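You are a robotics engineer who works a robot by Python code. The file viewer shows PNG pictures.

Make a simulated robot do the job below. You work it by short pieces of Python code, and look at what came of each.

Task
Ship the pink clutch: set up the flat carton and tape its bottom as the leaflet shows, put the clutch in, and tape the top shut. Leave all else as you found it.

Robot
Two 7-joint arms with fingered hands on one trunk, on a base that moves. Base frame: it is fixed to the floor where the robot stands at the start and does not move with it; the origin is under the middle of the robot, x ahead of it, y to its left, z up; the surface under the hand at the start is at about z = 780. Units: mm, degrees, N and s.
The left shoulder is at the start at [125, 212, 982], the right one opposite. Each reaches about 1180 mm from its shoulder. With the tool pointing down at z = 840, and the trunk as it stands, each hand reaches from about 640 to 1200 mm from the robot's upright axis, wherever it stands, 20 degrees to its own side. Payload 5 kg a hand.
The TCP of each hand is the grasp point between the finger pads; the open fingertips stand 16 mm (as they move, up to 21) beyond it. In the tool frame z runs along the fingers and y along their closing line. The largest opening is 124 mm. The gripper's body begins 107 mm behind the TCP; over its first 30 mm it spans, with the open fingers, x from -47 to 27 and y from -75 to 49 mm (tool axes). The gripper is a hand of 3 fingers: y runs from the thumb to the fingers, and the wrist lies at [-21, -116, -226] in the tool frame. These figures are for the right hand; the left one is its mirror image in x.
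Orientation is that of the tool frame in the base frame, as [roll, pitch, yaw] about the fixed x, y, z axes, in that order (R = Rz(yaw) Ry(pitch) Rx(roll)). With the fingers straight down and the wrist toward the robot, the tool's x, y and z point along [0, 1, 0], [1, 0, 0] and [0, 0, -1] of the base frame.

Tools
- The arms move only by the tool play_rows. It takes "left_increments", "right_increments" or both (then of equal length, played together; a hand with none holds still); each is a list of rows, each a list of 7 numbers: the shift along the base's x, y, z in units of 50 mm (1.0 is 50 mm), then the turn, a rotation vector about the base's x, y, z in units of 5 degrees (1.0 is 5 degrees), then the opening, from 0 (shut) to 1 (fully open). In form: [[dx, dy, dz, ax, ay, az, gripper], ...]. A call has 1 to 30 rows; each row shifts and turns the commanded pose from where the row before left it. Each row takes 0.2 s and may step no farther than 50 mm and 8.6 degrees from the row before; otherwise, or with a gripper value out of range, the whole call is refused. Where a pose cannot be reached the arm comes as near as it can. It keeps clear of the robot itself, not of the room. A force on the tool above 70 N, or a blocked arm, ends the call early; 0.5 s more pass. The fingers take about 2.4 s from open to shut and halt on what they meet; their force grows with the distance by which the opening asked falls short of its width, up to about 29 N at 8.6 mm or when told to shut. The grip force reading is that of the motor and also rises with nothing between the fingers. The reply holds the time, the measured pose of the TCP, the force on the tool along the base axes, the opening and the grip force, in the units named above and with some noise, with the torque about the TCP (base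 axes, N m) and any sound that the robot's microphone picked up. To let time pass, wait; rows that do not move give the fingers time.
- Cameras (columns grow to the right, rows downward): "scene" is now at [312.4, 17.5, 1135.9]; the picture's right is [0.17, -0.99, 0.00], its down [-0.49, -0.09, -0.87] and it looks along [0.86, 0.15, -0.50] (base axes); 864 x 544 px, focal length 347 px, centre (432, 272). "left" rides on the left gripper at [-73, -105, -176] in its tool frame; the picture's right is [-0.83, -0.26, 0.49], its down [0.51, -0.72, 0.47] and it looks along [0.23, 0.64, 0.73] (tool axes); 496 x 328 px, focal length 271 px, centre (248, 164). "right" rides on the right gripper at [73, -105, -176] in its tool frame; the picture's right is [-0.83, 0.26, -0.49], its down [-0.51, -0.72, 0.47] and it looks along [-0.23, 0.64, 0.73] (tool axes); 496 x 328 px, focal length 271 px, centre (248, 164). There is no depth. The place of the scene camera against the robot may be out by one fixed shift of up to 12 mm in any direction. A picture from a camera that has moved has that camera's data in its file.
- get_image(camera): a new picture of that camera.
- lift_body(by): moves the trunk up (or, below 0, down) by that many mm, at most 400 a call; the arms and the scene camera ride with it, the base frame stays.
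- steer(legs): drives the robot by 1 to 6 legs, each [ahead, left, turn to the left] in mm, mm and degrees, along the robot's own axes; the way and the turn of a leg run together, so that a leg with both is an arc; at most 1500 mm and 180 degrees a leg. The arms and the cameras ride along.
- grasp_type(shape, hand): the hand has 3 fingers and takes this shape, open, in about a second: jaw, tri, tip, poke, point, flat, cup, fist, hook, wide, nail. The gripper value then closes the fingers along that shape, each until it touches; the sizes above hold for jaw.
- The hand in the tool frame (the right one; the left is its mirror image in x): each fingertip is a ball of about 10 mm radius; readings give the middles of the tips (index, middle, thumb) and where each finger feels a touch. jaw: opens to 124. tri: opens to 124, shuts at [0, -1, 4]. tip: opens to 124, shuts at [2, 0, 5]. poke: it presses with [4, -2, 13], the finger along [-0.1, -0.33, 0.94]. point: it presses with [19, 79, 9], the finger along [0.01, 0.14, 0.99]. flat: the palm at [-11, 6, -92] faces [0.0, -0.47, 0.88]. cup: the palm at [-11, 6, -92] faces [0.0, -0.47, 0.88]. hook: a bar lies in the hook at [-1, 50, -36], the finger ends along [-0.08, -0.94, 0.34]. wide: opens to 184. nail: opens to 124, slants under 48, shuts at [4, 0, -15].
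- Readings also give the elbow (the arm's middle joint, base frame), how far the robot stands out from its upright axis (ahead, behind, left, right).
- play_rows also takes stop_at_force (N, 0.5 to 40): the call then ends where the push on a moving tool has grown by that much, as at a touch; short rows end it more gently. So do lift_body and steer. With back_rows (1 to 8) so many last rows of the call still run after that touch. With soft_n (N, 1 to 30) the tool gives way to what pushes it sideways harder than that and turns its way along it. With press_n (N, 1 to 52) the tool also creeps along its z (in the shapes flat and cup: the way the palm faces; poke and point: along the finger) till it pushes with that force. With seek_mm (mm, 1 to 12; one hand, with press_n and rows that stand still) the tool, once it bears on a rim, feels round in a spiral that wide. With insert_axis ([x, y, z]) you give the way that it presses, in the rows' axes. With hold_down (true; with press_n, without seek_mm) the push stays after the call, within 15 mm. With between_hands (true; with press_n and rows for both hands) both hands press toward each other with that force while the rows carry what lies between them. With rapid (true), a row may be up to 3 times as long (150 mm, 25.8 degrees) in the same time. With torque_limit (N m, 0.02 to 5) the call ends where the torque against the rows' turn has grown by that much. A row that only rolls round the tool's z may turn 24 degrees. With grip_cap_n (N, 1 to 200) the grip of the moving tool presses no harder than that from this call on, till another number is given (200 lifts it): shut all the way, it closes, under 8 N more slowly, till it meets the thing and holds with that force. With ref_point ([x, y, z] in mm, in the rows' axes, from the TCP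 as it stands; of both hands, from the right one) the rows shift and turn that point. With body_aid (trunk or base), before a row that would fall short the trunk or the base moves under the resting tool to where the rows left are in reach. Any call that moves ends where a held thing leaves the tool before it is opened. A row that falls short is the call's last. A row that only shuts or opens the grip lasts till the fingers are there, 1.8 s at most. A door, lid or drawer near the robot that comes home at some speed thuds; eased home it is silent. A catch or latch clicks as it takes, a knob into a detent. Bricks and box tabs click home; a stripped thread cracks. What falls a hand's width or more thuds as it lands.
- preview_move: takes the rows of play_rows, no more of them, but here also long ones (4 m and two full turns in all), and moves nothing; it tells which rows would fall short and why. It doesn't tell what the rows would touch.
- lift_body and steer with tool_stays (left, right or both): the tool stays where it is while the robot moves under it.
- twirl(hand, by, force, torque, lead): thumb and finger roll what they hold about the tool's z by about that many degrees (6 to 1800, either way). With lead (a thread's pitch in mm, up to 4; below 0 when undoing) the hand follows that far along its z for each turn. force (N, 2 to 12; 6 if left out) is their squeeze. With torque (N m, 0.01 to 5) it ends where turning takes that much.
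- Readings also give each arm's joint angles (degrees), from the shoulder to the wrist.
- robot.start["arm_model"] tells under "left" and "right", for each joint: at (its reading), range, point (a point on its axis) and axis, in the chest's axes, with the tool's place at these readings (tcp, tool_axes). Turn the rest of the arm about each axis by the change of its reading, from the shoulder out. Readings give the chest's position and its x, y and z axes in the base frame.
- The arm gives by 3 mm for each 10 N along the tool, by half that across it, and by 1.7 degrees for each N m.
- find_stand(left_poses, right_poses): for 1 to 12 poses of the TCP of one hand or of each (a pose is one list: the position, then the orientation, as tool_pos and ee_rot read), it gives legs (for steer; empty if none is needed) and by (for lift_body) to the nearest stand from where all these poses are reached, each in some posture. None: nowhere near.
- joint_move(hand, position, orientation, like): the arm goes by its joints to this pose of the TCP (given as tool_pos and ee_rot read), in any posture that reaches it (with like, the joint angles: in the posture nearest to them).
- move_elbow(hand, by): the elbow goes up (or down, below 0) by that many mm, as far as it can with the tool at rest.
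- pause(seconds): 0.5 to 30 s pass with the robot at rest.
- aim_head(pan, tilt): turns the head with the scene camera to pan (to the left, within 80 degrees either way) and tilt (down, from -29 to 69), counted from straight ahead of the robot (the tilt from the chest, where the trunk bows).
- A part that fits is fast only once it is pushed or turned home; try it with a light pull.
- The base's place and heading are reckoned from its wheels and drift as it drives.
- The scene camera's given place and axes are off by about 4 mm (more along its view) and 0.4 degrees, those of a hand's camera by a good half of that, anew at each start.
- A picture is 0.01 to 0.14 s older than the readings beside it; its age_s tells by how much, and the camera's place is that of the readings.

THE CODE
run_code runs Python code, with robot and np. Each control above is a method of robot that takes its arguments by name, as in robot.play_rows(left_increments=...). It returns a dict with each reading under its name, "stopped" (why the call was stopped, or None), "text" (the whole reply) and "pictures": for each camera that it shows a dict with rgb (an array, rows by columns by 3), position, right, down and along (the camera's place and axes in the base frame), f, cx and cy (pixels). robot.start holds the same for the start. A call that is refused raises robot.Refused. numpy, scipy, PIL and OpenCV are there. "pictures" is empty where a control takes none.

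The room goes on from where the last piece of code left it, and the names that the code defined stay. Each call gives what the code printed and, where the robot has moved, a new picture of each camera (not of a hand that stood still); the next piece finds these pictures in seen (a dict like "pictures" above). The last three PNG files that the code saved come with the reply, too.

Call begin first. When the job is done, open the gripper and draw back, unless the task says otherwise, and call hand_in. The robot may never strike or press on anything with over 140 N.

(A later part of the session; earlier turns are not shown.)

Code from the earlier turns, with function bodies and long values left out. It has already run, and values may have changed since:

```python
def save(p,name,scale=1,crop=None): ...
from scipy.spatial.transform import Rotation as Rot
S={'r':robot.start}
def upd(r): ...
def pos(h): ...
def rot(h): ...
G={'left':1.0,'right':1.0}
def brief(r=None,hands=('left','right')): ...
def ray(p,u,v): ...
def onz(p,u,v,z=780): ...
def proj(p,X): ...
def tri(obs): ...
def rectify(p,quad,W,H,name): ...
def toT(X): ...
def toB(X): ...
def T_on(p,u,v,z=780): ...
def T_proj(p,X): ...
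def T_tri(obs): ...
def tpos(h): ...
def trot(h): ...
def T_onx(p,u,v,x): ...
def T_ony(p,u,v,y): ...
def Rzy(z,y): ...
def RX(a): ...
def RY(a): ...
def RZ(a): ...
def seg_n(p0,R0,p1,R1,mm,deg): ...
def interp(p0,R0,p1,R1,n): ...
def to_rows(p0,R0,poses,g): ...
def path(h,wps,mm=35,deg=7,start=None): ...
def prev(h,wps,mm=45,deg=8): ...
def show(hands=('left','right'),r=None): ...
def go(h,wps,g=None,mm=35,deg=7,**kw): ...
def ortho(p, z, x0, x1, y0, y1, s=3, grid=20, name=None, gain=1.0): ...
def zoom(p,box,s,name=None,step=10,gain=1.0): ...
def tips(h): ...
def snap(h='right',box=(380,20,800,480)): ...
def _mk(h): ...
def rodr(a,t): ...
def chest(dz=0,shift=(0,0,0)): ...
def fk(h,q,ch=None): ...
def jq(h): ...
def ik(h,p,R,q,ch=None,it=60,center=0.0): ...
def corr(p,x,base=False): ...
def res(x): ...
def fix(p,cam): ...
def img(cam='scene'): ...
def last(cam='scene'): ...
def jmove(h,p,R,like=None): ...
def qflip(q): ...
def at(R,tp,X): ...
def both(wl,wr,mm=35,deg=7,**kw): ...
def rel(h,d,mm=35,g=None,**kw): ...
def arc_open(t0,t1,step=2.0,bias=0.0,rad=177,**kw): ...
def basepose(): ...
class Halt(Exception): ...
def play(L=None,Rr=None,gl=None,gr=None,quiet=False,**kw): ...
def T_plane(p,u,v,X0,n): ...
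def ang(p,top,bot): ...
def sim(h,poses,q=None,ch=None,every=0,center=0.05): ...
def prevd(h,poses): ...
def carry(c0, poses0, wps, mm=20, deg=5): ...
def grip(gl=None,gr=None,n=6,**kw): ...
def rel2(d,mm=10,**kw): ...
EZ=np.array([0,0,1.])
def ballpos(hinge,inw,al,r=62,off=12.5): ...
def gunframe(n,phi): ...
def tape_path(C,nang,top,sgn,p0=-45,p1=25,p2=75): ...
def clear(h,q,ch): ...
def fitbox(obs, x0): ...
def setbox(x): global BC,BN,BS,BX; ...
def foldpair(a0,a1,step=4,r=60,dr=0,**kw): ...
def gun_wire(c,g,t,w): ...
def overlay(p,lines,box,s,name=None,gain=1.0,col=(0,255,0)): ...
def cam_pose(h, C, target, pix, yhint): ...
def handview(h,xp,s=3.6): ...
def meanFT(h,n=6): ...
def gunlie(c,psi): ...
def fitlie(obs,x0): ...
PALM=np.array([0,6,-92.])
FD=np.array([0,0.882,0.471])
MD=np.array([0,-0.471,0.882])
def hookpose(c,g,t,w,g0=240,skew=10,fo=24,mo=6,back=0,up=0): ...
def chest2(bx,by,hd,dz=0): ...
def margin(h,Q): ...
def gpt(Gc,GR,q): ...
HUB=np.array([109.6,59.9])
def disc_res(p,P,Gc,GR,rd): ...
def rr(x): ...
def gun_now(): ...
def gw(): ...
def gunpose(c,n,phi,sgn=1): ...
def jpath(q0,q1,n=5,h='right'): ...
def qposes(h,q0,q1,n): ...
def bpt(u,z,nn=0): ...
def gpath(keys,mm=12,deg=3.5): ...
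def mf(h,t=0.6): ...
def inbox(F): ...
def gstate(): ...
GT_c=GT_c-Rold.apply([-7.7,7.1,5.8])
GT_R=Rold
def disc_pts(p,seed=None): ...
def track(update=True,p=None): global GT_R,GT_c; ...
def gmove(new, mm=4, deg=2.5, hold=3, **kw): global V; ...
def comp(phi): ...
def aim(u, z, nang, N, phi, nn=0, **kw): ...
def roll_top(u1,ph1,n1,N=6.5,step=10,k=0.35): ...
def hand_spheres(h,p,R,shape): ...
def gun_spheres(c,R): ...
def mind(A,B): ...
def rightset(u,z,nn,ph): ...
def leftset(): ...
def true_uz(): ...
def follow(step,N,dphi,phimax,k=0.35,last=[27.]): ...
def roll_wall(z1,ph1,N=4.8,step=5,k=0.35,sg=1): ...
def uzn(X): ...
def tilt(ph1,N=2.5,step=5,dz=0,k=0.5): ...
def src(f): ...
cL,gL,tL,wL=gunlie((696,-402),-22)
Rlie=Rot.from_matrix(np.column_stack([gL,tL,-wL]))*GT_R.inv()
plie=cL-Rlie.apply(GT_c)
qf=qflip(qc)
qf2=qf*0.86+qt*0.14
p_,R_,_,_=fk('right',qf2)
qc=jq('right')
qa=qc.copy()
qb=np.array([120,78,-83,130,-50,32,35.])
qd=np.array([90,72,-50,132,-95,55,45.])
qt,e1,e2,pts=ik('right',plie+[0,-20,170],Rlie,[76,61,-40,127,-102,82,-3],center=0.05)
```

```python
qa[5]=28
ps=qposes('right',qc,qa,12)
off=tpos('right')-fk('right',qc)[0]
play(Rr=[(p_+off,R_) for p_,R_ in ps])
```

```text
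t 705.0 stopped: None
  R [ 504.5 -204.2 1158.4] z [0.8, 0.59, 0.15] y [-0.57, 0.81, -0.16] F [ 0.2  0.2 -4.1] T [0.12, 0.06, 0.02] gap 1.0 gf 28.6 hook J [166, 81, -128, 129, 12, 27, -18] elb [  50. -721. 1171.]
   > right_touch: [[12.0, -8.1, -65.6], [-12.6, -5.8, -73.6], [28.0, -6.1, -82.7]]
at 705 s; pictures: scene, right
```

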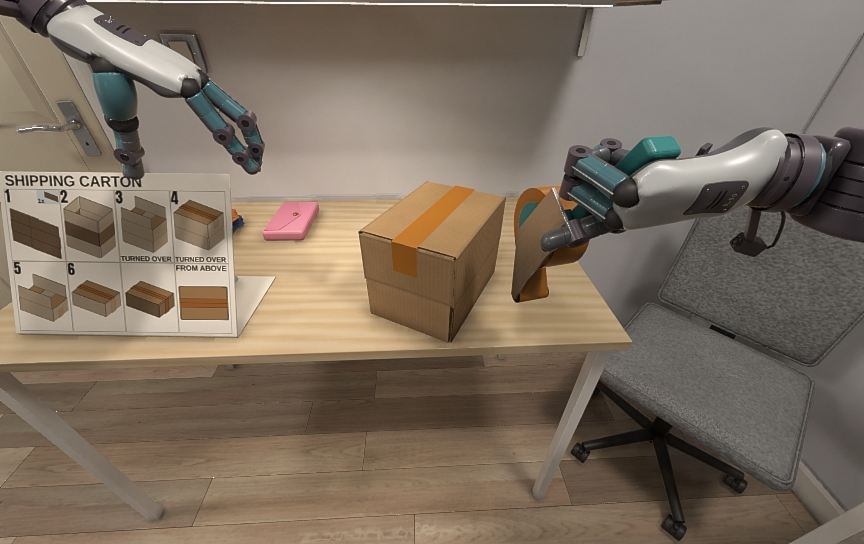

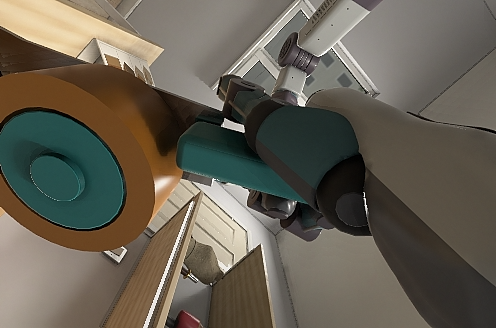

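```python
r=upd(robot.move_elbow(hand='right',by=-90));show(['right'])
qc=jq('right')
qb=np.array([95,76,-55,130,-45,42,25.]);qd=np.array([88,70,-48,132,-90,60,35.])
ps=qposes('right',qc,qb,10)+qposes('right',qb,qd,10)+qposes('right',qd,qt,8)
dz=np.r_[np.linspace(0,70,11)[1:],np.linspace(70,80,11)[1:],np.linspace(80,20,9)[1:]]
ps=[(p_+EZ*d,R_) for (p_,R_),d in zip(ps,dz)]
for p_,R_ in ps[::3]:
    c=p_+R_.apply(GT_c);print(p_.round(),c.round(),uzn(c).round(),gpt(c,R_*GT_R,(*HUB,0)).round())
Q,wst=sim('right',ps,every=4);print(wst);prevd('right',ps)
```

```text
t 708.4 stopped: None
  R [ 506.1 -203.3 1157.7] z [0.8, 0.59, 0.15] y [-0.57, 0.81, -0.16] F [ 0.4  0.2 -4.3] T [0.08, 0.07, -0.02] gap 1.0 gf 29.5 hook J [166, 81, -128, 129, 12, 27, -18] elb [  54. -717. 1172.]
   > right_touch: [[11.5, -7.8, -65.2], [-12.9, -5.3, -73.4], [28.2, -6.5, -82.8]]
[ 497. -188. 1156.] [ 539. -208.  919.] [  96.  919. -195.] [ 531. -209. 1043.]
[ 476. -159. 1145.] [ 522. -200.  911.] [ 115.  911. -197.] [ 513. -188. 1035.]
[ 466. -150. 1130.] [ 515. -214.  902.] [ 114.  902. -213.] [ 505. -189. 1024.]
[ 472. -164. 1113.] [ 518. -256.  894.] [  91.  894. -248.] [ 509. -217. 1012.]
[ 476. -168. 1082.] [ 546. -294.  888.] [  47.  888. -267.] [ 524. -236.  997.]
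[ 489. -180. 1057.] [ 577. -337.  896.] [  -1.  896. -289.] [ 545. -261.  989.]
[ 509. -199. 1039.] [ 607. -383.  917.] [ -50.  917. -313.] [ 568. -292.  992.]
[ 520. -215. 1017.] [ 642. -410.  943.] [ -94.  943. -319.] [ 589. -310.  996.]
[ 525. -230.  992.] [ 673. -420.  971.] [-126.  971. -312.] [ 605. -318.  997.]
[ 529. -249.  969.] [ 696. -422.  997.] [-147.  997. -302.] [ 617. -325.  997.]
0 [ 157.   81. -118.  129.    5.   28.  -12.] err 0 0 elb [  63. -717. 1164.] wr [ 389. -418. 1170.]
4 [140.  78. -97. 129. -14.  35.   6.] err 0 0 elb [  92. -711. 1152.] wr [ 397. -392. 1189.]
8 [134.  77. -88. 129. -30.  40.  20.] err 0 0 elb [ 100. -709. 1143.] wr [ 397. -385. 1203.]
12 [129.  76. -82. 129. -48.  46.  27.] err 0 0 elb [ 109. -707. 1135.] wr [ 395. -376. 1205.]
16 [125.  75. -79. 130. -65.  52.  32.] err 0 0 elb [ 122. -703. 1129.] wr [ 393. -360. 1205.]
20 [122.  73. -76. 131. -81.  58.  33.] err 0 0 elb [ 133. -699. 1122.] wr [ 391. -348. 1199.]
24 [119.  73. -75. 132. -92.  65.  21.] err 0 0 elb [ 135. -698. 1111.] wr [ 389. -340. 1177.]
27 [ 117.   73.  -75.  133. -100.   69.   13.] err 0 0 elb [ 136. -697. 1105.] wr [ 386. -336. 1160.]
6.635044053800691e-05
right ['every row is in reach']
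at 708 s; pictures: scene
```

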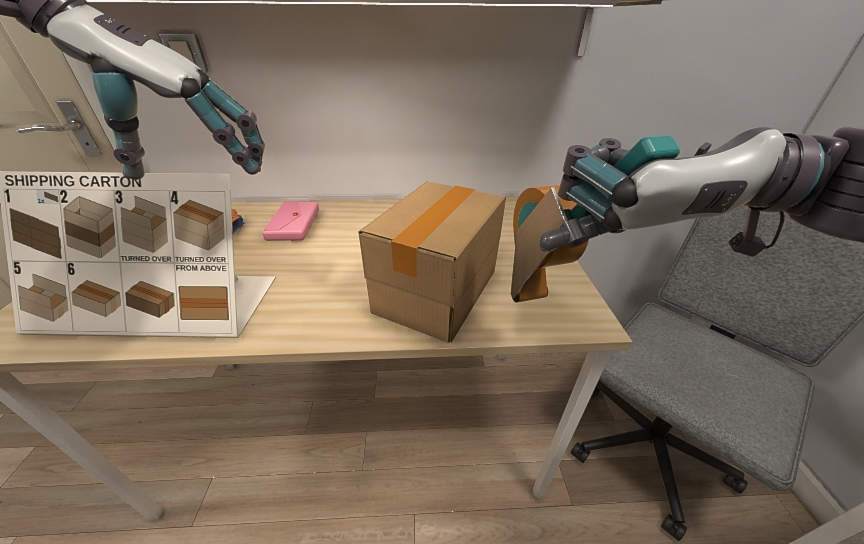

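```python
play(Rr=ps)
p=track(update=False)
print(gun_now()[0])
```

```text
t 714.7 stopped: None
  R [ 529.9 -249.3  969.2] z [0.66, 0.64, -0.39] y [-0.2, -0.36, -0.91] F [-0.2 -0.1 -4. ] T [0.32, 0.31, -0.01] gap 1.0 gf 29.1 hook J [151, 72, -112, 133, -96, 59, 15] elb [ 129. -696. 1184.]
   > right_touch: [[11.9, -8.5, -64.2], [-12.9, -6.2, -74.8], [28.3, -6.6, -83.1]]
track: roller moved (g,t,n) [ 3.8 -5.3  2.4] rot [0.1 0.4 1.2] rms 0.18
[ 696.7 -422.2  997. ]
at 715 s; pictures: scene, right
```

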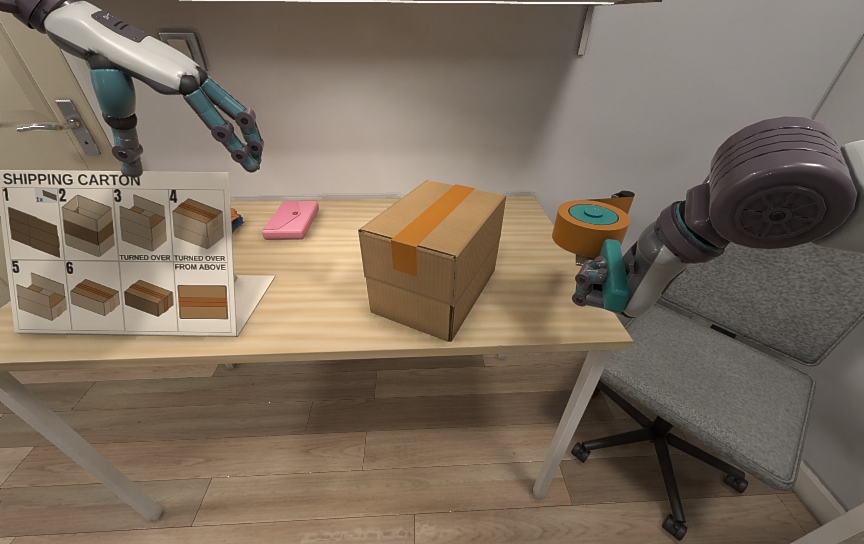

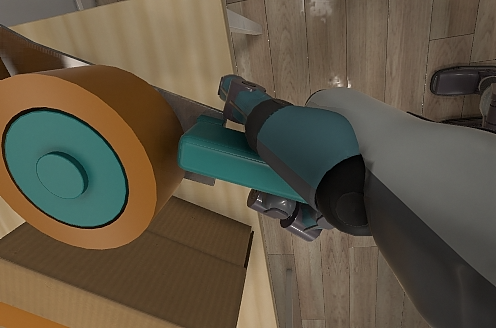

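```python
track()
def liepose(c,psi,up=0,pitch=0):
    cL,gL,tL,wL=gunlie(c,psi)
    R=Rot.from_rotvec(tL*np.radians(pitch))*Rot.from_matrix(np.column_stack([gL,tL,-wL]))*GT_R.inv()
    return (cL+EZ*up-R.apply(GT_c),R)
ps=path('right',[liepose((698,-400),-22,35)],25,5)
Q,wst=sim('right',ps,every=4);prevd('right',ps)
play(Rr=ps)
p=img('scene');overlay(p,gw(),(500,180,700,400),5,'z.png')
print(tips('right'))
```

```text
track: roller moved (g,t,n) [ 3.7 -5.1  2.5] rot [0.1 0.4 1.2] rms 0.19
0 [ 143.   72. -107.  133.  -99.   59.   15.] err 0 0 elb [ 135. -696. 1162.] wr [ 388. -334. 1139.]
4 [ 123.   71.  -98.  132. -112.   56.   18.] err 0 0 elb [ 152. -692. 1106.] wr [ 390. -322. 1050.]
6 [ 116.   70.  -96.  131. -119.   54.   20.] err 0 0 elb [ 159. -687. 1081.] wr [ 391. -317. 1005.]
right ['every row is in reach']
t 716.5 stopped: None
  R [ 533.6 -225.3  813.4] z [0.66, 0.65, -0.38] y [-0.18, -0.36, -0.92] F [-0.4 -0.2 -4.4] T [0.3, 0.34, -0.02] gap 1.0 gf 29.8 hook J [134, 67, -119, 131, -120, 47, 26] elb [ 178. -678. 1142.]
   > right_touch: [[11.8, -8.2, -63.6], [-13.0, -6.2, -75.3], [29.1, -5.6, -83.2]]
[array([ 503.4, -266.6,  847. ]), array([ 478.9, -257. ,  845. ]), array([ 533.9, -323.8,  786.5])]
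at 716 s; pictures: scene, right, z.png
```

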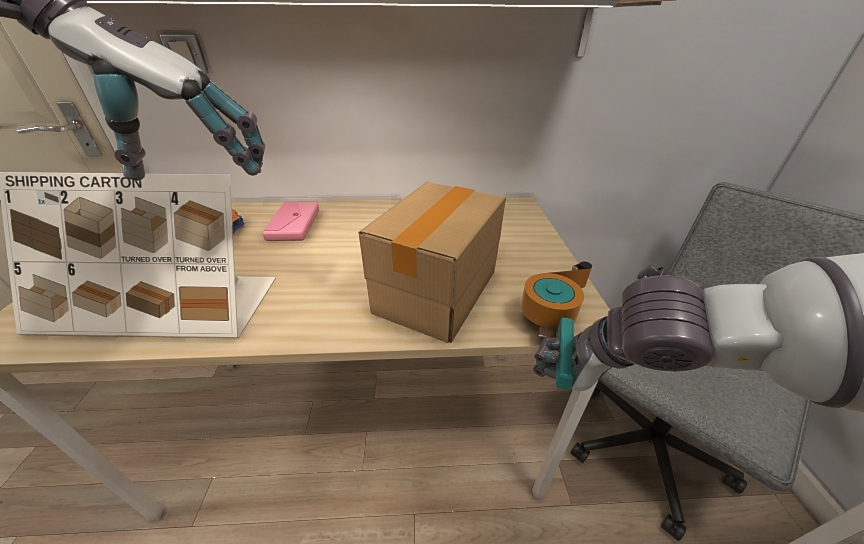

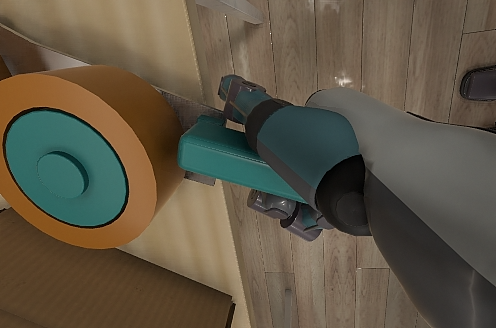

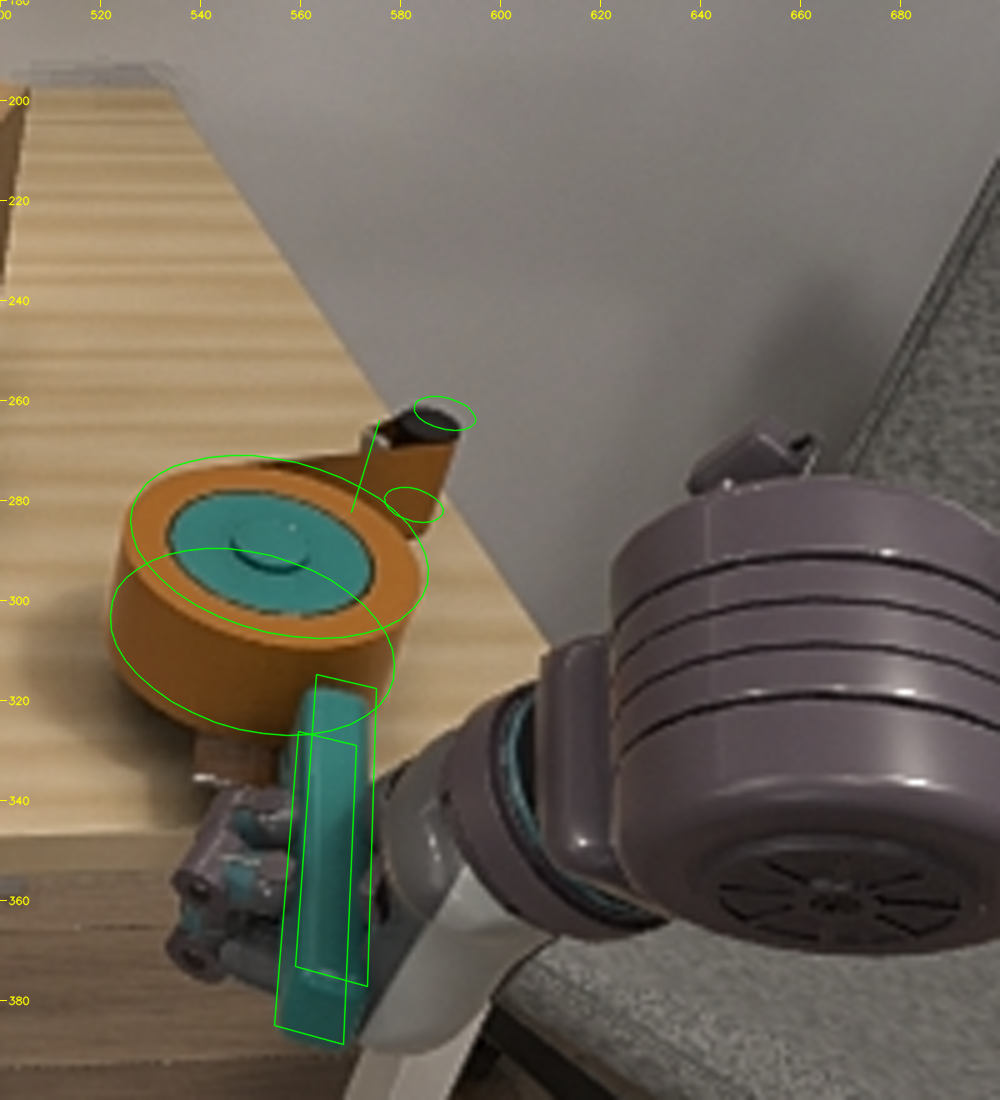

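```python
def FT(h,t=0.6):
    r=upd(robot.pause(seconds=t)); return toT(r[h+'_mean force']),toT(r[h+'_torque'])
for up in (18,12,8,5,2,0,-2,-4):
    go('right',[liepose((695,-400),-22,up)],mm=5,quiet=True)
    F,Tq=FT('right');print(up,tpos('right'),F,np.round(Tq,2).tolist())
    if F[2]>-1.0: break
```

```text
18 [ 529.2 -228.3  798.2] [ 0.  -0.2 -4.2] [0.32, 0.31, -0.01]
12 [ 530.6 -226.8  792.6] [-0.3 -0.1 -4.1] [0.31, 0.29, 0.01]
8 [ 531.  -227.5  787. ] [ 0.   0.1 -4.2] [0.35, 0.29, 0.01]
5 [ 528.6 -227.1  783.6] [-0.2 -0.2 -3.8] [0.24, 0.23, -0.01]
2 [ 531.3 -226.8  781.8] [ 0.6  0.2 -0.6] [0.11, 0.19, 0.04]
at 723 s; pictures: scene, right
```

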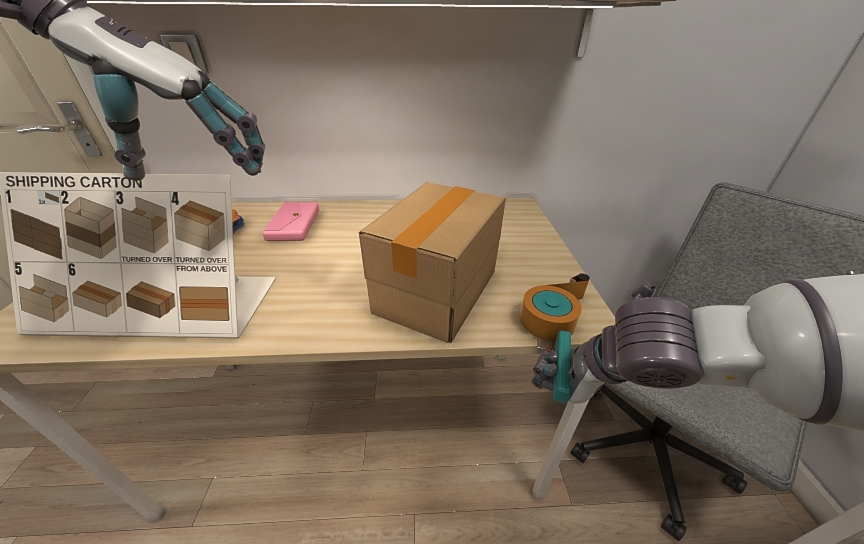

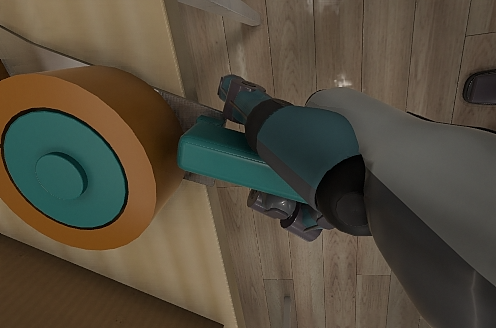

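```python
HOLD=(tpos('right'),trot('right'));GT_c_old,GT_R_old=GT_c.copy(),GT_R
for g in (0.15,0.3,0.5,0.75,1.0):
    grip(gr=g,n=4,quiet=True);F,Tq=FT('right',0.5);print(g,F,np.round(Tq,2).tolist(),S['r'].get('right_touch'),np.round(tips('right')).tolist())
    if np.linalg.norm(F)>5: break
show(['right'])
```

```text
0.15 [-0.3  3.5  5.7] [-0.04, 0.01, 0.08] [[12.1, 5.8, -58.0], None, [31.5, -2.8, -79.7]] [[504.0, -268.0, 802.0], [485.0, -253.0, 799.0], [532.0, -321.0, 757.0]]
t 725.5 stopped: None
  R [ 531.4 -224.9  783.9] z [0.65, 0.65, -0.38] y [-0.18, -0.36, -0.91] F [-0.1  4.1  6.3] T [-0.04, 0.01, 0.08] gap 7.4 gf 0.2 hook J [132, 66, -121, 130, -124, 44, 28] elb [ 187. -676. 1132.]
   > left_mean force: [-0.02, -0.07, 0.04]
   > right_mean force: [0.71, 3.48, 5.68]
   > right_touch: [[12.1, 5.8, -58.0], -, [31.5, -2.8, -79.7]]
at 726 s; pictures: scene, right
```

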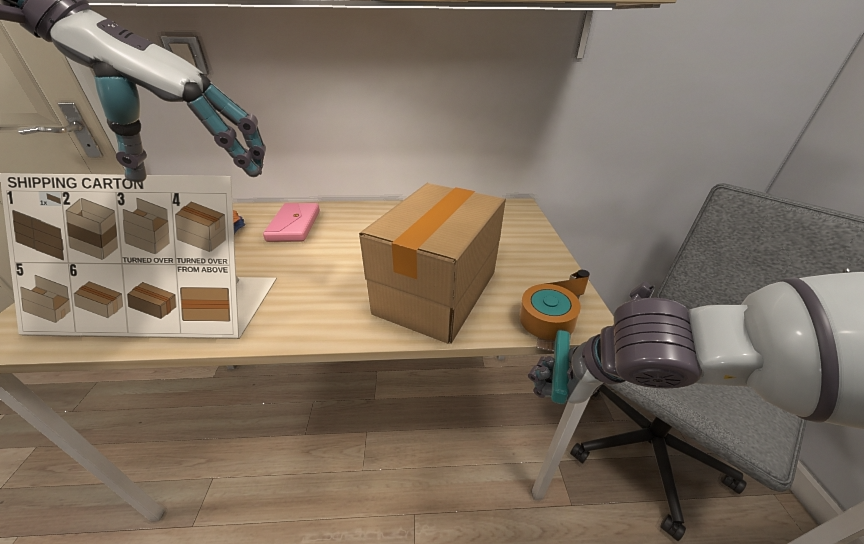

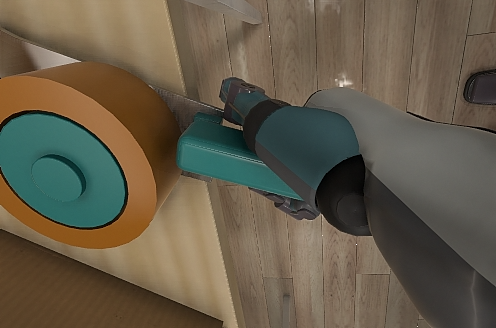

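```python
for i in range(4):
    rel('right',EZ*2.5-tL*1.2-gL*-0.8,quiet=True);F,Tq=FT('right',0.5);print(tpos('right'),F,np.round(Tq,2).tolist(),S['r'].get('right_touch'))
    if np.linalg.norm(F)<1.2: break
p=track(update=False)
```

```text
[ 530.1 -227.   784.6] [-0.   1.4  0.3] [0.2, 0.22, 0.02] [[13.0, 5.3, -58.3], None, [32.3, -1.0, -78.2]]
[ 529.4 -228.4  785.9] [ 0.1  0.  -4. ] [0.32, 0.31, 0.03] [[12.9, 5.0, -57.6], None, [31.9, -1.1, -78.3]]
[ 528.4 -229.5  788.7] [ 0.1  0.2 -4.2] [0.32, 0.31, 0.01] [[12.8, 5.4, -59.2], None, [33.2, -0.9, -78.5]]
[ 528.5 -230.8  790.9] [ 0.1  0.1 -4.3] [0.29, 0.33, 0.02] [[12.3, 5.4, -58.9], None, [60.2, 32.0, -57.6]]
track: roller moved (g,t,n) [-1.2  1.6 -9.3] rot [ 3.6 -2.3 -0.3] rms 0.20
at 730 s; pictures: scene, right
```

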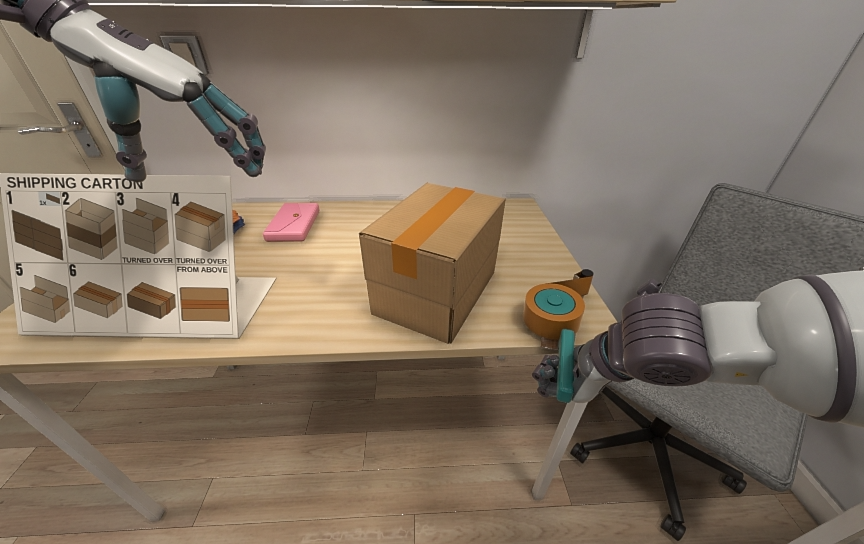

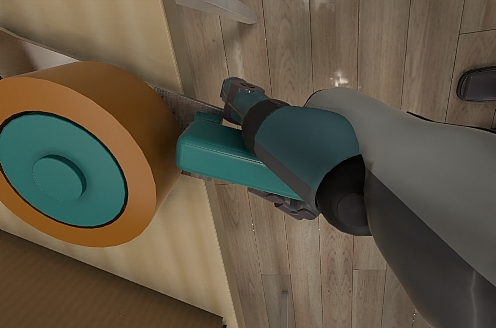

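```python
track()
for up in (8,5,3,1.5,0,-1.5):
    go('right',[liepose((696,-400),-22,up)],mm=4,deg=2,quiet=True)
    F,Tq=FT('right');print(up,tpos('right'),F,np.round(Tq,2).tolist())
    if F[2]>-1.5: break
P0=tpos('right');R0=trot('right')
for g in (0.2,0.25,0.3,0.36,0.44,0.55):
    play(Rr=[(P0,R0)]*3,gr=g,quiet=True);F,Tq=FT('right',0.5);print(g,tpos('right'),F,np.round(Tq,2).tolist(),S['r'].get('right_touch'))
    P0=P0+np.clip(F*0.3,-2,2)*(np.abs(F)>0.6)
    if np.linalg.norm(F)>6: break
show(['right'])
```

```text
track: roller moved (g,t,n) [-1.   1.4 -9.5] rot [ 3.7 -2.3 -0.2] rms 0.20
8 [ 530.3 -223.7  792.5] [ 0.2  0.2 -4.1] [0.31, 0.31, 0.02]
5 [ 530.2 -224.9  791.3] [ 0.2  0.1 -4. ] [0.32, 0.31, 0.0]
3 [ 530.7 -224.7  788.5] [ 0.1 -0.  -4.2] [0.3, 0.28, 0.04]
1.5 [ 530.2 -225.3  787.5] [ 0.   0.2 -0.7] [0.15, 0.22, -0.02]
0.2 [ 530.1 -225.1  788.1] [-0.5  1.1  1.7] [0.12, 0.16, -0.05] [[12.9, 6.4, -58.5], None, [33.5, -0.4, -77.4]]
0.25 [ 529.7 -224.6  789.1] [-0.7  1.6  3.9] [-0.02, 0.07, 0.01] [[12.8, 9.5, -56.7], None, [58.6, 30.6, -58.5]]
0.3 [ 529.2 -224.8  788.9] [0.4 1.2 3.5] [0.01, 0.09, 0.04] [[12.5, 12.6, -54.9], None, [58.5, 29.1, -58.9]]
0.36 [ 529.4 -226.2  790.7] [-1.7 -0.3  2.1] [0.13, 0.15, -0.11] [[13.1, 12.5, -54.3], None, [55.6, 28.6, -57.3]]
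0.44 [ 532.1 -223.1  789.8] [-0.   0.2 -0.5] [0.03, -0.02, -0.02] [[14.3, 15.9, -49.6], None, [32.5, -1.2, -74.1]]
0.55 [ 528.1 -225.   789.9] [-0.3  0.   0. ] [0.02, 0.04, -0.01] None
t 744.6 stopped: None
  R [ 528.1 -225.   789.9] z [0.65, 0.68, -0.34] y [-0.18, -0.29, -0.94] F [-0.2  0.4 -0.8] T [0.02, 0.04, -0.01] gap 21.9 gf 0.1 hook J [131, 68, -119, 130, -122, 41, 26] elb [ 174. -681. 1129.]
   > left_mean force: [-0.51, -0.04, 0.32]
   > right_mean force: [-0.26, 0.11, 0.03]
at 745 s; pictures: scene, right
```

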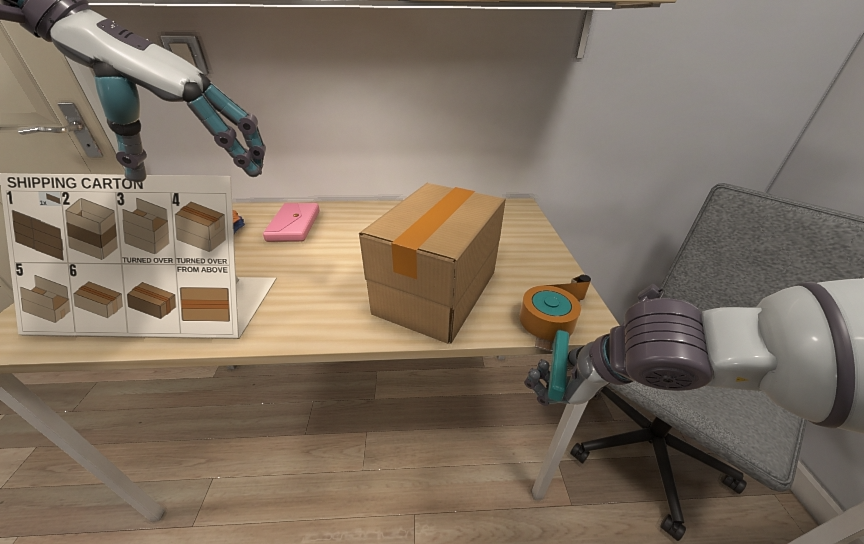

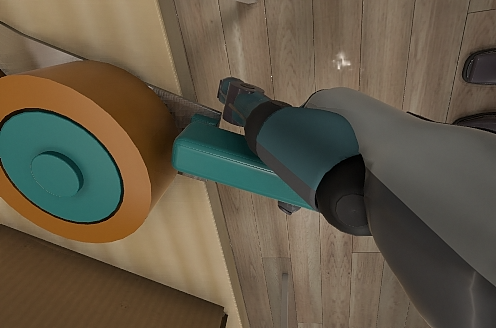

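```python
grip(gr=1.0,n=7,quiet=True);print(FT('right'),S['r'].get('right_touch'))
rel('right',-tL*12+EZ*2,mm=4,quiet=True);print(FT('right'),S['r'].get('right_touch'))
hp=hookpose(*gunlie((696,-400),-22),g0=246,back=30);print(hp[0],tpos('right'))
go('right',[hp],mm=5,deg=2,stop_at_force=3)
go('right',[hookpose(*gunlie((696,-400),-22),g0=246,back=75)],mm=8,deg=2,stop_at_force=3)
```

```text
(array([-0.3,  0.3, -0.1]), array([ 0., -0., -0.])) None
(array([-0.1,  0.4, -0.2]), array([0., 0., 0.])) None
[ 508.  -252.6  793. ] [ 524.2 -235.5  791.3]
t 751.5 stopped: None
  R [ 507.9 -252.8  792.2] z [0.46, 0.75, -0.47] y [-0.26, -0.4, -0.88] F [-0.6 -0.2 -0.4] T [0.04, 0.04, 0.01] gap 40.0 gf 0.1 hook J [135, 70, -120, 126, -97, 47, -3] elb [ 154. -691. 1143.]
t 753.7 stopped: None
  R [ 491.4 -294.4  795.3] z [0.47, 0.75, -0.47] y [-0.25, -0.4, -0.88] F [ 0.  -0.8 -0.6] T [0.01, -0.01, 0.04] gap 40.0 gf 0.1 hook J [135, 76, -120, 126, -96, 49, -9] elb [ 108. -710. 1139.]
at 754 s; pictures: scene, right
```

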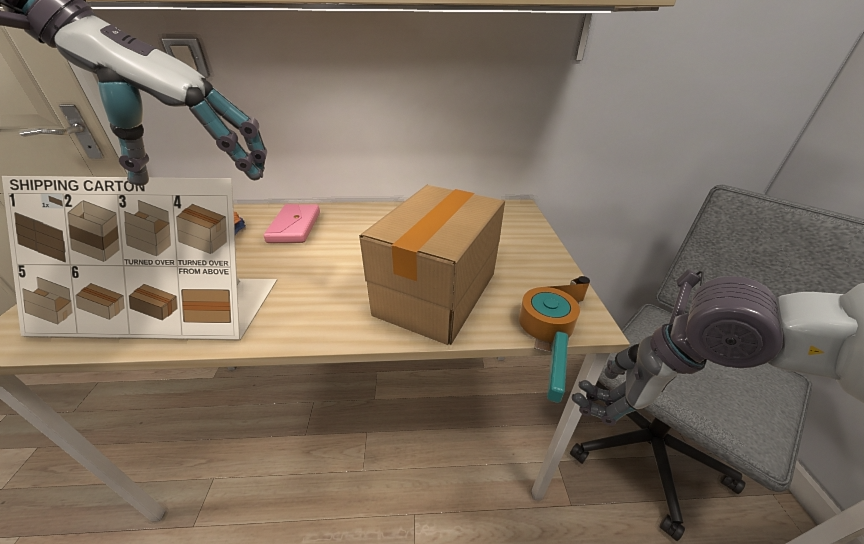

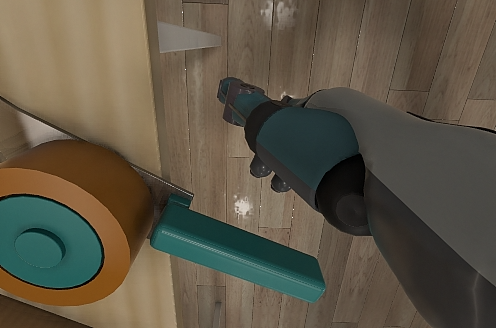

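```python
GUNPIC=img('right');GUNPIC_S=img('scene')
go('right',[hookpose(*gunlie((696,-400),-22),g0=246,back=85,up=60),hookpose(*gunlie((696,-400),-22),g0=246,back=85,up=230)],mm=30)
r=upd(robot.grasp_type(shape='flat',hand='right'));G['right']=1.0
print(r['right_fingertips'],FD,MD,PALM)
for h in('left','right'):
    p_,R_,ax,pt=fk(h,jq(h));print(h,'J7 axis in tool',R_.T@ax[6],'wrist',R_.T@(pt[5]-p_))
print(basepose(),S['r']['chest position'])
```

```text
t 755.8 stopped: None
  R [ 486.6 -300.6 1019.9] z [0.47, 0.75, -0.47] y [-0.25, -0.39, -0.88] F [0.  0.  0.3] T [0.02, -0.03, 0.0] gap 40.0 gf 0.1 hook J [148, 79, -103, 128, -76, 71, -10] elb [  75. -716. 1176.]
[[16.2, 116.8, -28.3], [-15.3, 126.2, -17.7], [51.6, 69.1, -58.0]] [0.  0.9 0.5] [ 0.  -0.5  0.9] [  0.   6. -92.]
left J7 axis in tool [ 0.  -0.6 -0.8] wrist [  21.3 -115.7 -225.6]
right J7 axis in tool [-0.   0.6  0.8] wrist [ -21.3 -115.8 -225.5]
(array([-129.5,  -38.6]), -0.2) [-65.3, -21.6, 1144.5]
at 757 s; pictures: scene, right
```

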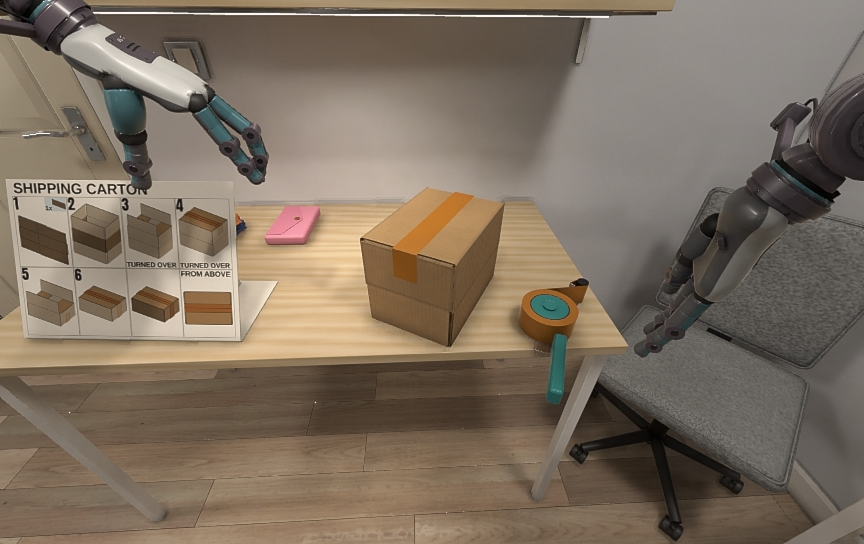

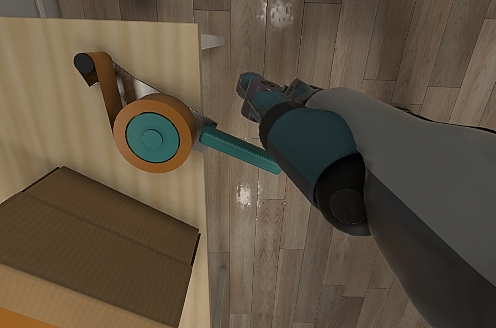

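```python
FT_R=np.array(S['r']['right_fingertips']);FT_L=FT_R*[-1,1,1]
def flatpose(h,X,nrm,fd,lead=3):
    T_=FT_R if h=='right' else FT_L
    n=np.cross(T_[1]-T_[0],T_[2]-T_[0]);n/=np.linalg.norm(n);n*=np.sign(n@MD)
    f=FD-n*(FD@n);f/=np.linalg.norm(f)
    a=np.radians(lead);n,f=n*np.cos(a)+f*np.sin(a),f*np.cos(a)-n*np.sin(a)
    A=np.column_stack([f,n,np.cross(f,n)]);B=np.column_stack([fd,nrm,np.cross(fd,nrm)])
    R=Rot.from_matrix(B@A.T);tp=(T_[0]+T_[1])/2+n*10
    return (np.array(X,float)-R.apply(tp),R)
def pair(C,na,rho,gap=91,lead=3):
    n=RZ(na).apply([1,0,0]);fw=np.cross(n,EZ);a=np.radians(rho);fd=fw*np.cos(a)-EZ*np.sin(a);C=np.array(C,float)
    return flatpose('left',C+n*gap,-n,fd,lead),flatpose('right',C-n*gap,n,fd,lead)
seeds={'right':[[110,70,-80,125,-96,60,-9],[90,70,-50,120,60,-60,150]],'left':[[127,60,-70,94,116,-82,-44],[110,60,-70,110,-90,60,0],[110,60,-70,110,90,-60,150],[110,60,-70,110,90,60,0]]}
for na in(60,90):
  for i,h in enumerate(('left','right')):
    for sd in seeds[h]:
        q=np.array(sd,float);out=[]
        for rho in (110,90,70,50,30,10,-10):
            P=pair((720,-87,915),na,rho)[i]
            q,e1,e2,pts=ik(h,P[0],P[1],q,it=80,center=0.05)
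            out.append('%d:%s%s'%(rho,q[3:].round().astype(int).tolist(),'!' if max(e1,e2)>1 else ''))
        print(na,h,*out)
```

```text
60 left 110:[15, 164, -115, 75]! 90:[52, 130, -94, 84] 70:[77, 115, -77, 86] 50:[93, 105, -59, 81] 30:[101, 99, -41, 70] 10:[102, 105, -26, 44] -10:[96, 115, -35, 6]
60 left 110:[15, -7, 115, -107]! 90:[52, -36, 89, -102] 70:[77, -54, 70, -99] 50:[93, -67, 52, -102] 30:[101, -74, 34, -112] 10:[102, -70, 23, -138] -10:[96, -79, 45, -169]
60 left 110:[15, 164, -115, 75]! 90:[52, 130, -94, 84] 70:[77, 115, -77, 86] 50:[93, 105, -59, 81] 30:[101, 99, -41, 70] 10:[102, 105, -26, 44] -10:[96, 115, -35, 6]
60 left 110:[15, -7, 115, -107]! 90:[52, -36, 89, -102] 70:[77, -54, 70, -99] 50:[93, -67, 52, -102] 30:[101, -74, 34, -112] 10:[102, -70, 23, -138] -10:[96, -79, 45, -169]
60 right 110:[81, -63, 80, -26] 90:[98, -81, 72, -19] 70:[113, -105, 69, -9] 50:[124, -132, 72, 1] 30:[130, -160, 80, 6] 10:[129, -164, 87, 52]! -10:[122, -164, 107, 47]!
60 right 110:[81, 108, -88, 157] 90:[98, 93, -78, 162] 70:[113, 70, -79, 168] 50:[124, 40, -90, 162] 30:[130, 7, -90, 145] 10:[129, -21, -72, 132] -10:[121, -46, -46, 132]
90 left 110:[53, 126, -97, 122] 90:[79, 112, -81, 126] 70:[99, 93, -67, 131] 50:[114, 67, -58, 138] 30:[122, 37, -54, 138] 10:[123, 11, -43, 129] -10:[116, -9, -20, 118]
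90 left 110:[53, -58, 99, -57] 90:[79, -68, 81, -54] 70:[99, -86, 66, -49] 50:[114, -111, 55, -40] 30:[122, -144, 49, -33] 10:[123, -159, 49, -78] -10:[116, -147, 25, -119]
90 left 110:[53, 119, -101, 124] 90:[79, 108, -84, 127] 70:[99, 91, -69, 131] 50:[114, 67, -60, 137] 30:[122, 37, -55, 137] 10:[123, 11, -43, 128] -10:[116, -8, -20, 117]
90 left 110:[53, -44, 93, -62] 90:[79, -61, 75, -57] 70:[99, -82, 62, -49] 50:[114, -110, 52, -39] 30:[122, -145, 48, -31] 10:[123, -159, 49, -79] -10:[116, -147, 25, -119]
90 right 110:[53, -55, 102, -63] 90:[79, -65, 83, -61] 70:[99, -81, 67, -58] 50:[114, -103, 52, -52] 30:[123, -136, 41, -42] 10:[124, -154, 37, -68] -10:[116, -142, 18, -111]
90 right 110:[53, 114, -107, 120] 90:[79, 108, -89, 122] 70:[99, 95, -72, 123] 50:[114, 74, -58, 127] 30:[123, 46, -46, 131] 10:[124, 18, -34, 128] -10:[116, 0, -13, 116]
at 757 s; pictures: none, as the robot has not moved
```

```python
def gunclear(h,q,ch):
    p,R,ax,pt=fk(h,q,ch);sx=1 if h=='right' else -1
    sph=[(pt[5],65),(p+R@np.array([73*sx,-105,-176]),30)]+[(pt[3]+(pt[5]-pt[3])*f,r) for f,r in((0,65),(.3,60),(.6,80),(.8,60))]+[(p+R@np.array([-5*sx,y,z]),r) for y,z,r in((-60,-160,45),(-20,-120,42),(20,-95,38),(70,-55,30),(120,-22,28))]
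    c,g,t,w=gunlie((696,-400),-22)
    gs=[(c+g*a+t*31,18) for a in range(170,300,20)]+[(c+g*110+t*60,60),(c,28),(c+g*50+t*10,35)]
    return min(np.linalg.norm(a-b)-r1-r2 for a,r1 in sph for b,r2 in gs)
def pairpath(keys,mm=20,deg=5,lead=3):
    L=[];Rr=[];K=[]
    for a,b in zip(keys[:-1],keys[1:]):
        a=np.array(a,float);b=np.array(b,float)
        n=max(1,int(np.ceil(np.linalg.norm((a-b)[:3])/mm)),int(np.ceil(np.hypot(a[3]-b[3],a[4]-b[4])/deg)),int(np.ceil(abs(a[5]-b[5])/mm)))
        for f in np.linspace(0,1,n+1)[1:]:
            k=a*(1-f)+b*f;l,r_=pair(k[:3],k[3],k[4],k[5],lead);L.append(l);Rr.append(r_);K.append(k)
    return L,Rr,K
def chk(L,Rr,ql=None,qr=None,every=4):
    ch=chest()
    for h,ps,q in(('left',L,ql),('right',Rr,qr)):
        q=jq(h) if q is None else q
        q=ik(h,ps[0][0],ps[0][1],q,ch,it=80,center=0.05)[0]
        Q,w=sim(h,ps,q=q,ch=ch)
        print(h,'worst',round(w,1))
        for i in list(range(0,len(Q),every))+[len(Q)-1]:
            cl=clear(h,Q[i],ch);print('  ',i,Q[i].round().astype(int).tolist(),'wr',fk(h,Q[i],ch)[3][5].round(),'clear %.0f %s gun %.0f'%(cl[0],cl[1],gunclear(h,Q[i],ch)))
keys=[(720,-87,911,60,85,135),(720,-87,911,60,85,91),(712,-70,935,65,82,91),(700,-20,990,80,65,91),(700,15,995,90,35,91),(700,15,960,90,-5,91),(700,15,912,90,-5,91),(700,15,912,90,-5,125)]
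L,Rr,K=pairpath(keys)
chk(L,Rr,[127,60,-70,60,130,-90,84],None)
```

```text
left worst 0.0
   0 [124, 24, -79, 56, 114, -97, 85] wr [ 803.  129. 1206.] clear 62 shelf gun 296
   4 [123, 30, -77, 70, 113, -91, 95] wr [ 750.  132. 1227.] clear 91 shelf gun 287
   8 [121, 45, -72, 94, 105, -76, 110] wr [ 632.  191. 1251.] clear 155 leaf gun 334
   12 [116, 55, -69, 111, 88, -62, 120] wr [ 531.  212. 1220.] clear 179 leaf gun 359
   16 [107, 62, -67, 125, 62, -51, 133] wr [ 451.  214. 1157.] clear 206 leaf gun 376
   20 [84, 62, -57, 129, 26, -39, 140] wr [ 411.  214. 1045.] clear 182 leaf2 gun 369
   24 [55, 51, -36, 124, -4, -24, 135] wr [405. 214. 924.] clear 145 table gun 363
   28 [46, 46, -29, 121, 1, -17, 124] wr [405. 231. 876.] clear 115 table gun 366
   29 [45, 48, -27, 121, 4, -16, 122] wr [405. 248. 876.] clear 115 table gun 383
right worst 0.0
   0 [130, 51, -89, 105, -82, 65, -18] wr [ 575. -267. 1206.] clear 212 shelf gun 65
   4 [128, 47, -84, 103, -84, 68, -21] wr [ 581. -229. 1227.] clear 195 shelf gun 111
   8 [127, 46, -80, 109, -92, 68, -28] wr [ 542. -198. 1251.] clear 226 shelf gun 164
   12 [124, 47, -79, 117, -107, 62, -31] wr [ 491. -184. 1220.] clear 288 shelf gun 190
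   16 [116, 50, -78, 124, -128, 54, -32] wr [ 451. -184. 1157.] clear 311 table gun 208
   20 [94, 50, -68, 129, -164, 50, -31] wr [ 411. -184. 1045.] clear 236 table gun 146
   24 [45, 17, -21, 124, -162, 36, -96] wr [ 405. -184.  924.] clear 145 table gun 48
   28 [39, 12, -15, 121, -151, 33, -113] wr [ 405. -201.  876.] clear 115 table gun 15
   29 [39, 13, -13, 121, -148, 33, -115] wr [ 405. -218.  876.] clear 115 table gun 6
at 757 s; pictures: none, as the robot has not moved
```

```python
keys=[(720,-87,911,60,88,135),(720,-87,911,60,88,91),(712,-70,935,66,85,91),(705,0,990,88,65,91),(705,65,995,100,35,91),(705,70,960,100,-2,91),(705,70,912,100,-2,91),(705,70,912,100,-2,125),(705,70,1060,100,30,125),(660,70,1040,100,100,125),(660,70,912,100,103,125),(660,70,912,100,103,91),(665,70,965,100,90,91),(700,60,965,100,50,91),(710,55,900,100,13,91),(710,55,832,100,13,91),(710,55,832,100,13,120)]
L,Rr,K=pairpath(keys,30,7)
chk(L,Rr,[127,60,-70,60,130,-90,84],None)
```

```text
left worst 0.0
   0 [125, 21, -80, 52, 115, -99, 85] wr [ 813.  115. 1207.] clear 54 shelf gun 289
   4 [124, 34, -76, 76, 113, -87, 102] wr [ 724.  151. 1237.] clear 97 shelf gun 302
   8 [122, 51, -73, 103, 98, -70, 124] wr [ 578.  204. 1255.] clear 182 leaf gun 363
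   12 [113, 63, -71, 124, 64, -56, 141] wr [ 450.  219. 1181.] clear 216 leaf gun 407
   16 [88, 65, -61, 133, 18, -48, 152] wr [ 388.  214. 1052.] clear 205 leaf2 gun 414
   20 [54, 55, -40, 127, -17, -35, 150] wr [379. 215. 916.] clear 160 table gun 398
   24 [49, 56, -29, 130, 3, -36, 137] wr [372. 248. 954.] clear 179 leaf2 gun 434
   28 [81, 57, -29, 130, 55, -69, 129] wr [ 407.  254. 1200.] clear 257 leaf gun 478
   32 [98, 52, -34, 115, 81, -89, 133] wr [ 483.  271. 1298.] clear 248 leaf gun 474
   36 [113, 48, -47, 94, 103, -100, 138] wr [ 598.  295. 1339.] clear 172 shelf gun 470
   40 [117, 48, -61, 84, 115, -100, 136] wr [ 666.  308. 1282.] clear 122 shelf gun 449
   44 [115, 48, -68, 84, 116, -93, 133] wr [ 678.  293. 1203.] clear 82 leaf gun 412
   48 [120, 53, -69, 100, 105, -82, 135] wr [ 592.  257. 1258.] clear 166 leaf gun 408
   52 [114, 60, -69, 118, 80, -65, 139] wr [ 491.  228. 1207.] clear 195 leaf gun 403
   56 [96, 63, -66, 129, 39, -52, 149] wr [ 416.  209. 1079.] clear 198 leaf2 gun 391
   60 [65, 57, -50, 127, 1, -42, 150] wr [389. 201. 934.] clear 164 table gun 375
   63 [51, 54, -38, 125, 1, -36, 142] wr [384. 229. 889.] clear 141 table gun 398
right worst 0.0
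   0 [130, 50, -89, 102, -78, 65, -20] wr [ 592. -269. 1207.] clear 199 shelf gun 70
   4 [128, 45, -83, 101, -81, 69, -27] wr [ 591. -225. 1237.] clear 184 shelf gun 127
   8 [126, 44, -79, 105, -88, 67, -43] wr [ 564. -195. 1255.] clear 213 shelf gun 196
   12 [119, 46, -78, 116, -112, 52, -46] wr [ 503. -176. 1181.] clear 301 shelf gun 241
   16 [98, 47, -71, 122, -151, 39, -41] wr [ 457. -179. 1052.] clear 223 table gun 143
   20 [58, 31, -37, 118, -158, 28, -81] wr [ 448. -178.  916.] clear 110 table gun 17
   24 [56, 28, -27, 120, -144, 39, -93] wr [ 454. -211.  954.] clear 138 table gun 35
   28 [84, 28, -29, 118, -126, 78, -71] wr [ 488. -205. 1200.] clear 203 table gun 145
   32 [104, 29, -40, 103, -102, 92, -58] wr [ 564. -189. 1298.] clear 226 shelf gun 213
   36 [119, 26, -55, 80, -78, 101, -53] wr [ 679. -165. 1339.] clear 111 shelf gun 257
   40 [124, 23, -70, 67, -64, 102, -56] wr [ 748. -151. 1282.] clear 67 shelf gun 220
   44 [122, 23, -78, 67, -61, 95, -58] wr [ 754. -133. 1203.] clear 103 shelf gun 196
   48 [126, 31, -78, 86, -69, 80, -56] wr [ 662. -136. 1258.] clear 136 shelf gun 233
   52 [122, 41, -78, 106, -92, 60, -54] wr [ 560. -164. 1207.] clear 238 shelf gun 232
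   56 [108, 48, -78, 119, -130, 43, -45] wr [ 485. -184. 1079.] clear 242 table gun 174
   60 [78, 45, -60, 118, -161, 32, -51] wr [ 458. -192.  934.] clear 119 table gun 43
   63 [66, 43, -50, 114, -153, 28, -66] wr [ 463. -220.  889.] clear 80 table gun 4
at 757 s; pictures: none, as the robot has not moved
```

```python
keys=[(720,-87,1060,60,70,140),(720,-87,911,60,70,135),(720,-87,911,60,70,91),(720,-87,930,60,70,91),(700,45,930,90,70,91),(700,45,911,90,70,91),(700,45,911,90,70,120),(700,45,911,90,12,120),(700,45,911,90,12,91),(700,45,960,90,15,91),(700,45,985,90,50,91),(700,45,960,90,98,91),(700,45,912,90,102,91),(700,45,912,90,102,120),(710,45,912,90,12,120),(710,45,912,90,12,91),(705,45,950,90,20,91),(700,45,950,90,60,91),(700,45,880,90,100,91),(700,45,832,90,102,91),(700,45,832,90,102,125)]
L,Rr,K=pairpath(keys,30,8)
chk(L,Rr,[127,60,-70,60,130,-90,84],None,every=5)
```

```text
left worst 0.0
   0 [127, 32, -73, 67, 113, -91, 85] wr [ 748.  183. 1306.] clear 70 shelf gun 359
   5 [117, 34, -72, 75, 108, -83, 85] wr [ 735.  160. 1186.] clear 63 leaf gun 289
   10 [116, 46, -70, 93, 103, -76, 108] wr [ 641.  210. 1205.] clear 115 leaf gun 339
   15 [111, 59, -69, 107, 93, -65, 118] wr [ 555.  273. 1170.] clear 115 leaf gun 407
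   20 [90, 69, -65, 125, 44, -33, 132] wr [ 430.  273. 1034.] clear 149 leaf2 gun 406
   25 [74, 63, -48, 128, 29, -36, 133] wr [ 411.  244. 1027.] clear 166 leaf2 gun 391
   30 [99, 56, -50, 116, 79, -69, 123] wr [ 502.  244. 1206.] clear 182 leaf gun 400
   35 [115, 41, -60, 82, 106, -97, 124] wr [ 690.  244. 1261.] clear 104 shelf gun 394
   40 [117, 43, -69, 77, 111, -94, 119] wr [ 714.  273. 1208.] clear 85 leaf gun 408
   45 [107, 61, -67, 111, 87, -61, 119] wr [ 535.  273. 1155.] clear 122 leaf gun 408
   50 [81, 68, -59, 124, 32, -29, 135] wr [ 426.  273. 1002.] clear 137 leaf2 gun 408
   55 [84, 63, -51, 126, 51, -45, 127] wr [ 437.  244. 1080.] clear 175 leaf2 gun 389
   60 [104, 50, -54, 103, 91, -80, 122] wr [ 580.  244. 1207.] clear 131 leaf gun 385
   65 [112, 37, -66, 71, 109, -97, 119] wr [ 747.  244. 1149.] clear 23 leaf gun 370
   68 [112, 39, -70, 69, 111, -97, 115] wr [ 752.  278. 1124.] clear 4 leaf gun 402
right worst 0.0
   0 [136, 53, -84, 113, -91, 72, -12] wr [ 500. -246. 1306.] clear 260 shelf gun 153
   5 [124, 51, -83, 115, -104, 67, -9] wr [ 513. -223. 1186.] clear 265 shelf gun 69
   10 [122, 43, -79, 107, -94, 67, -29] wr [ 558. -180. 1205.] clear 222 shelf gun 154
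   15 [118, 44, -78, 108, -96, 62, -43] wr [ 555. -183. 1170.] clear 244 shelf gun 166
   20 [100, 50, -76, 126, -153, 49, -28] wr [ 430. -183. 1035.] clear 220 table gun 146
   25 [59, 20, -28, 127, -159, 64, -75] wr [ 411. -154. 1027.] clear 191 table gun 60
   30 [88, 24, -34, 115, -125, 92, -52] wr [ 502. -154. 1206.] clear 185 table gun 132
   35 [110, 23, -50, 81, -87, 100, -45] wr [ 690. -154. 1261.] clear 104 shelf gun 203
   40 [114, 29, -65, 78, -76, 92, -49] wr [ 714. -183. 1209.] clear 124 shelf gun 168
   45 [110, 44, -70, 111, -106, 64, -43] wr [ 535. -183. 1155.] clear 267 shelf gun 168
   50 [89, 48, -68, 125, -163, 48, -33] wr [ 426. -183. 1002.] clear 193 table gun 111
   55 [69, 23, -31, 125, -149, 76, -66] wr [ 437. -154. 1081.] clear 190 table gun 77
   60 [95, 26, -41, 103, -110, 94, -47] wr [ 580. -154. 1207.] clear 194 table gun 155
   65 [108, 22, -58, 71, -81, 97, -50] wr [ 747. -154. 1149.] clear 142 shelf gun 157
   68 [109, 26, -65, 70, -76, 94, -53] wr [ 752. -188. 1124.] clear 157 shelf gun 141
at 757 s; pictures: none, as the robot has not moved
```

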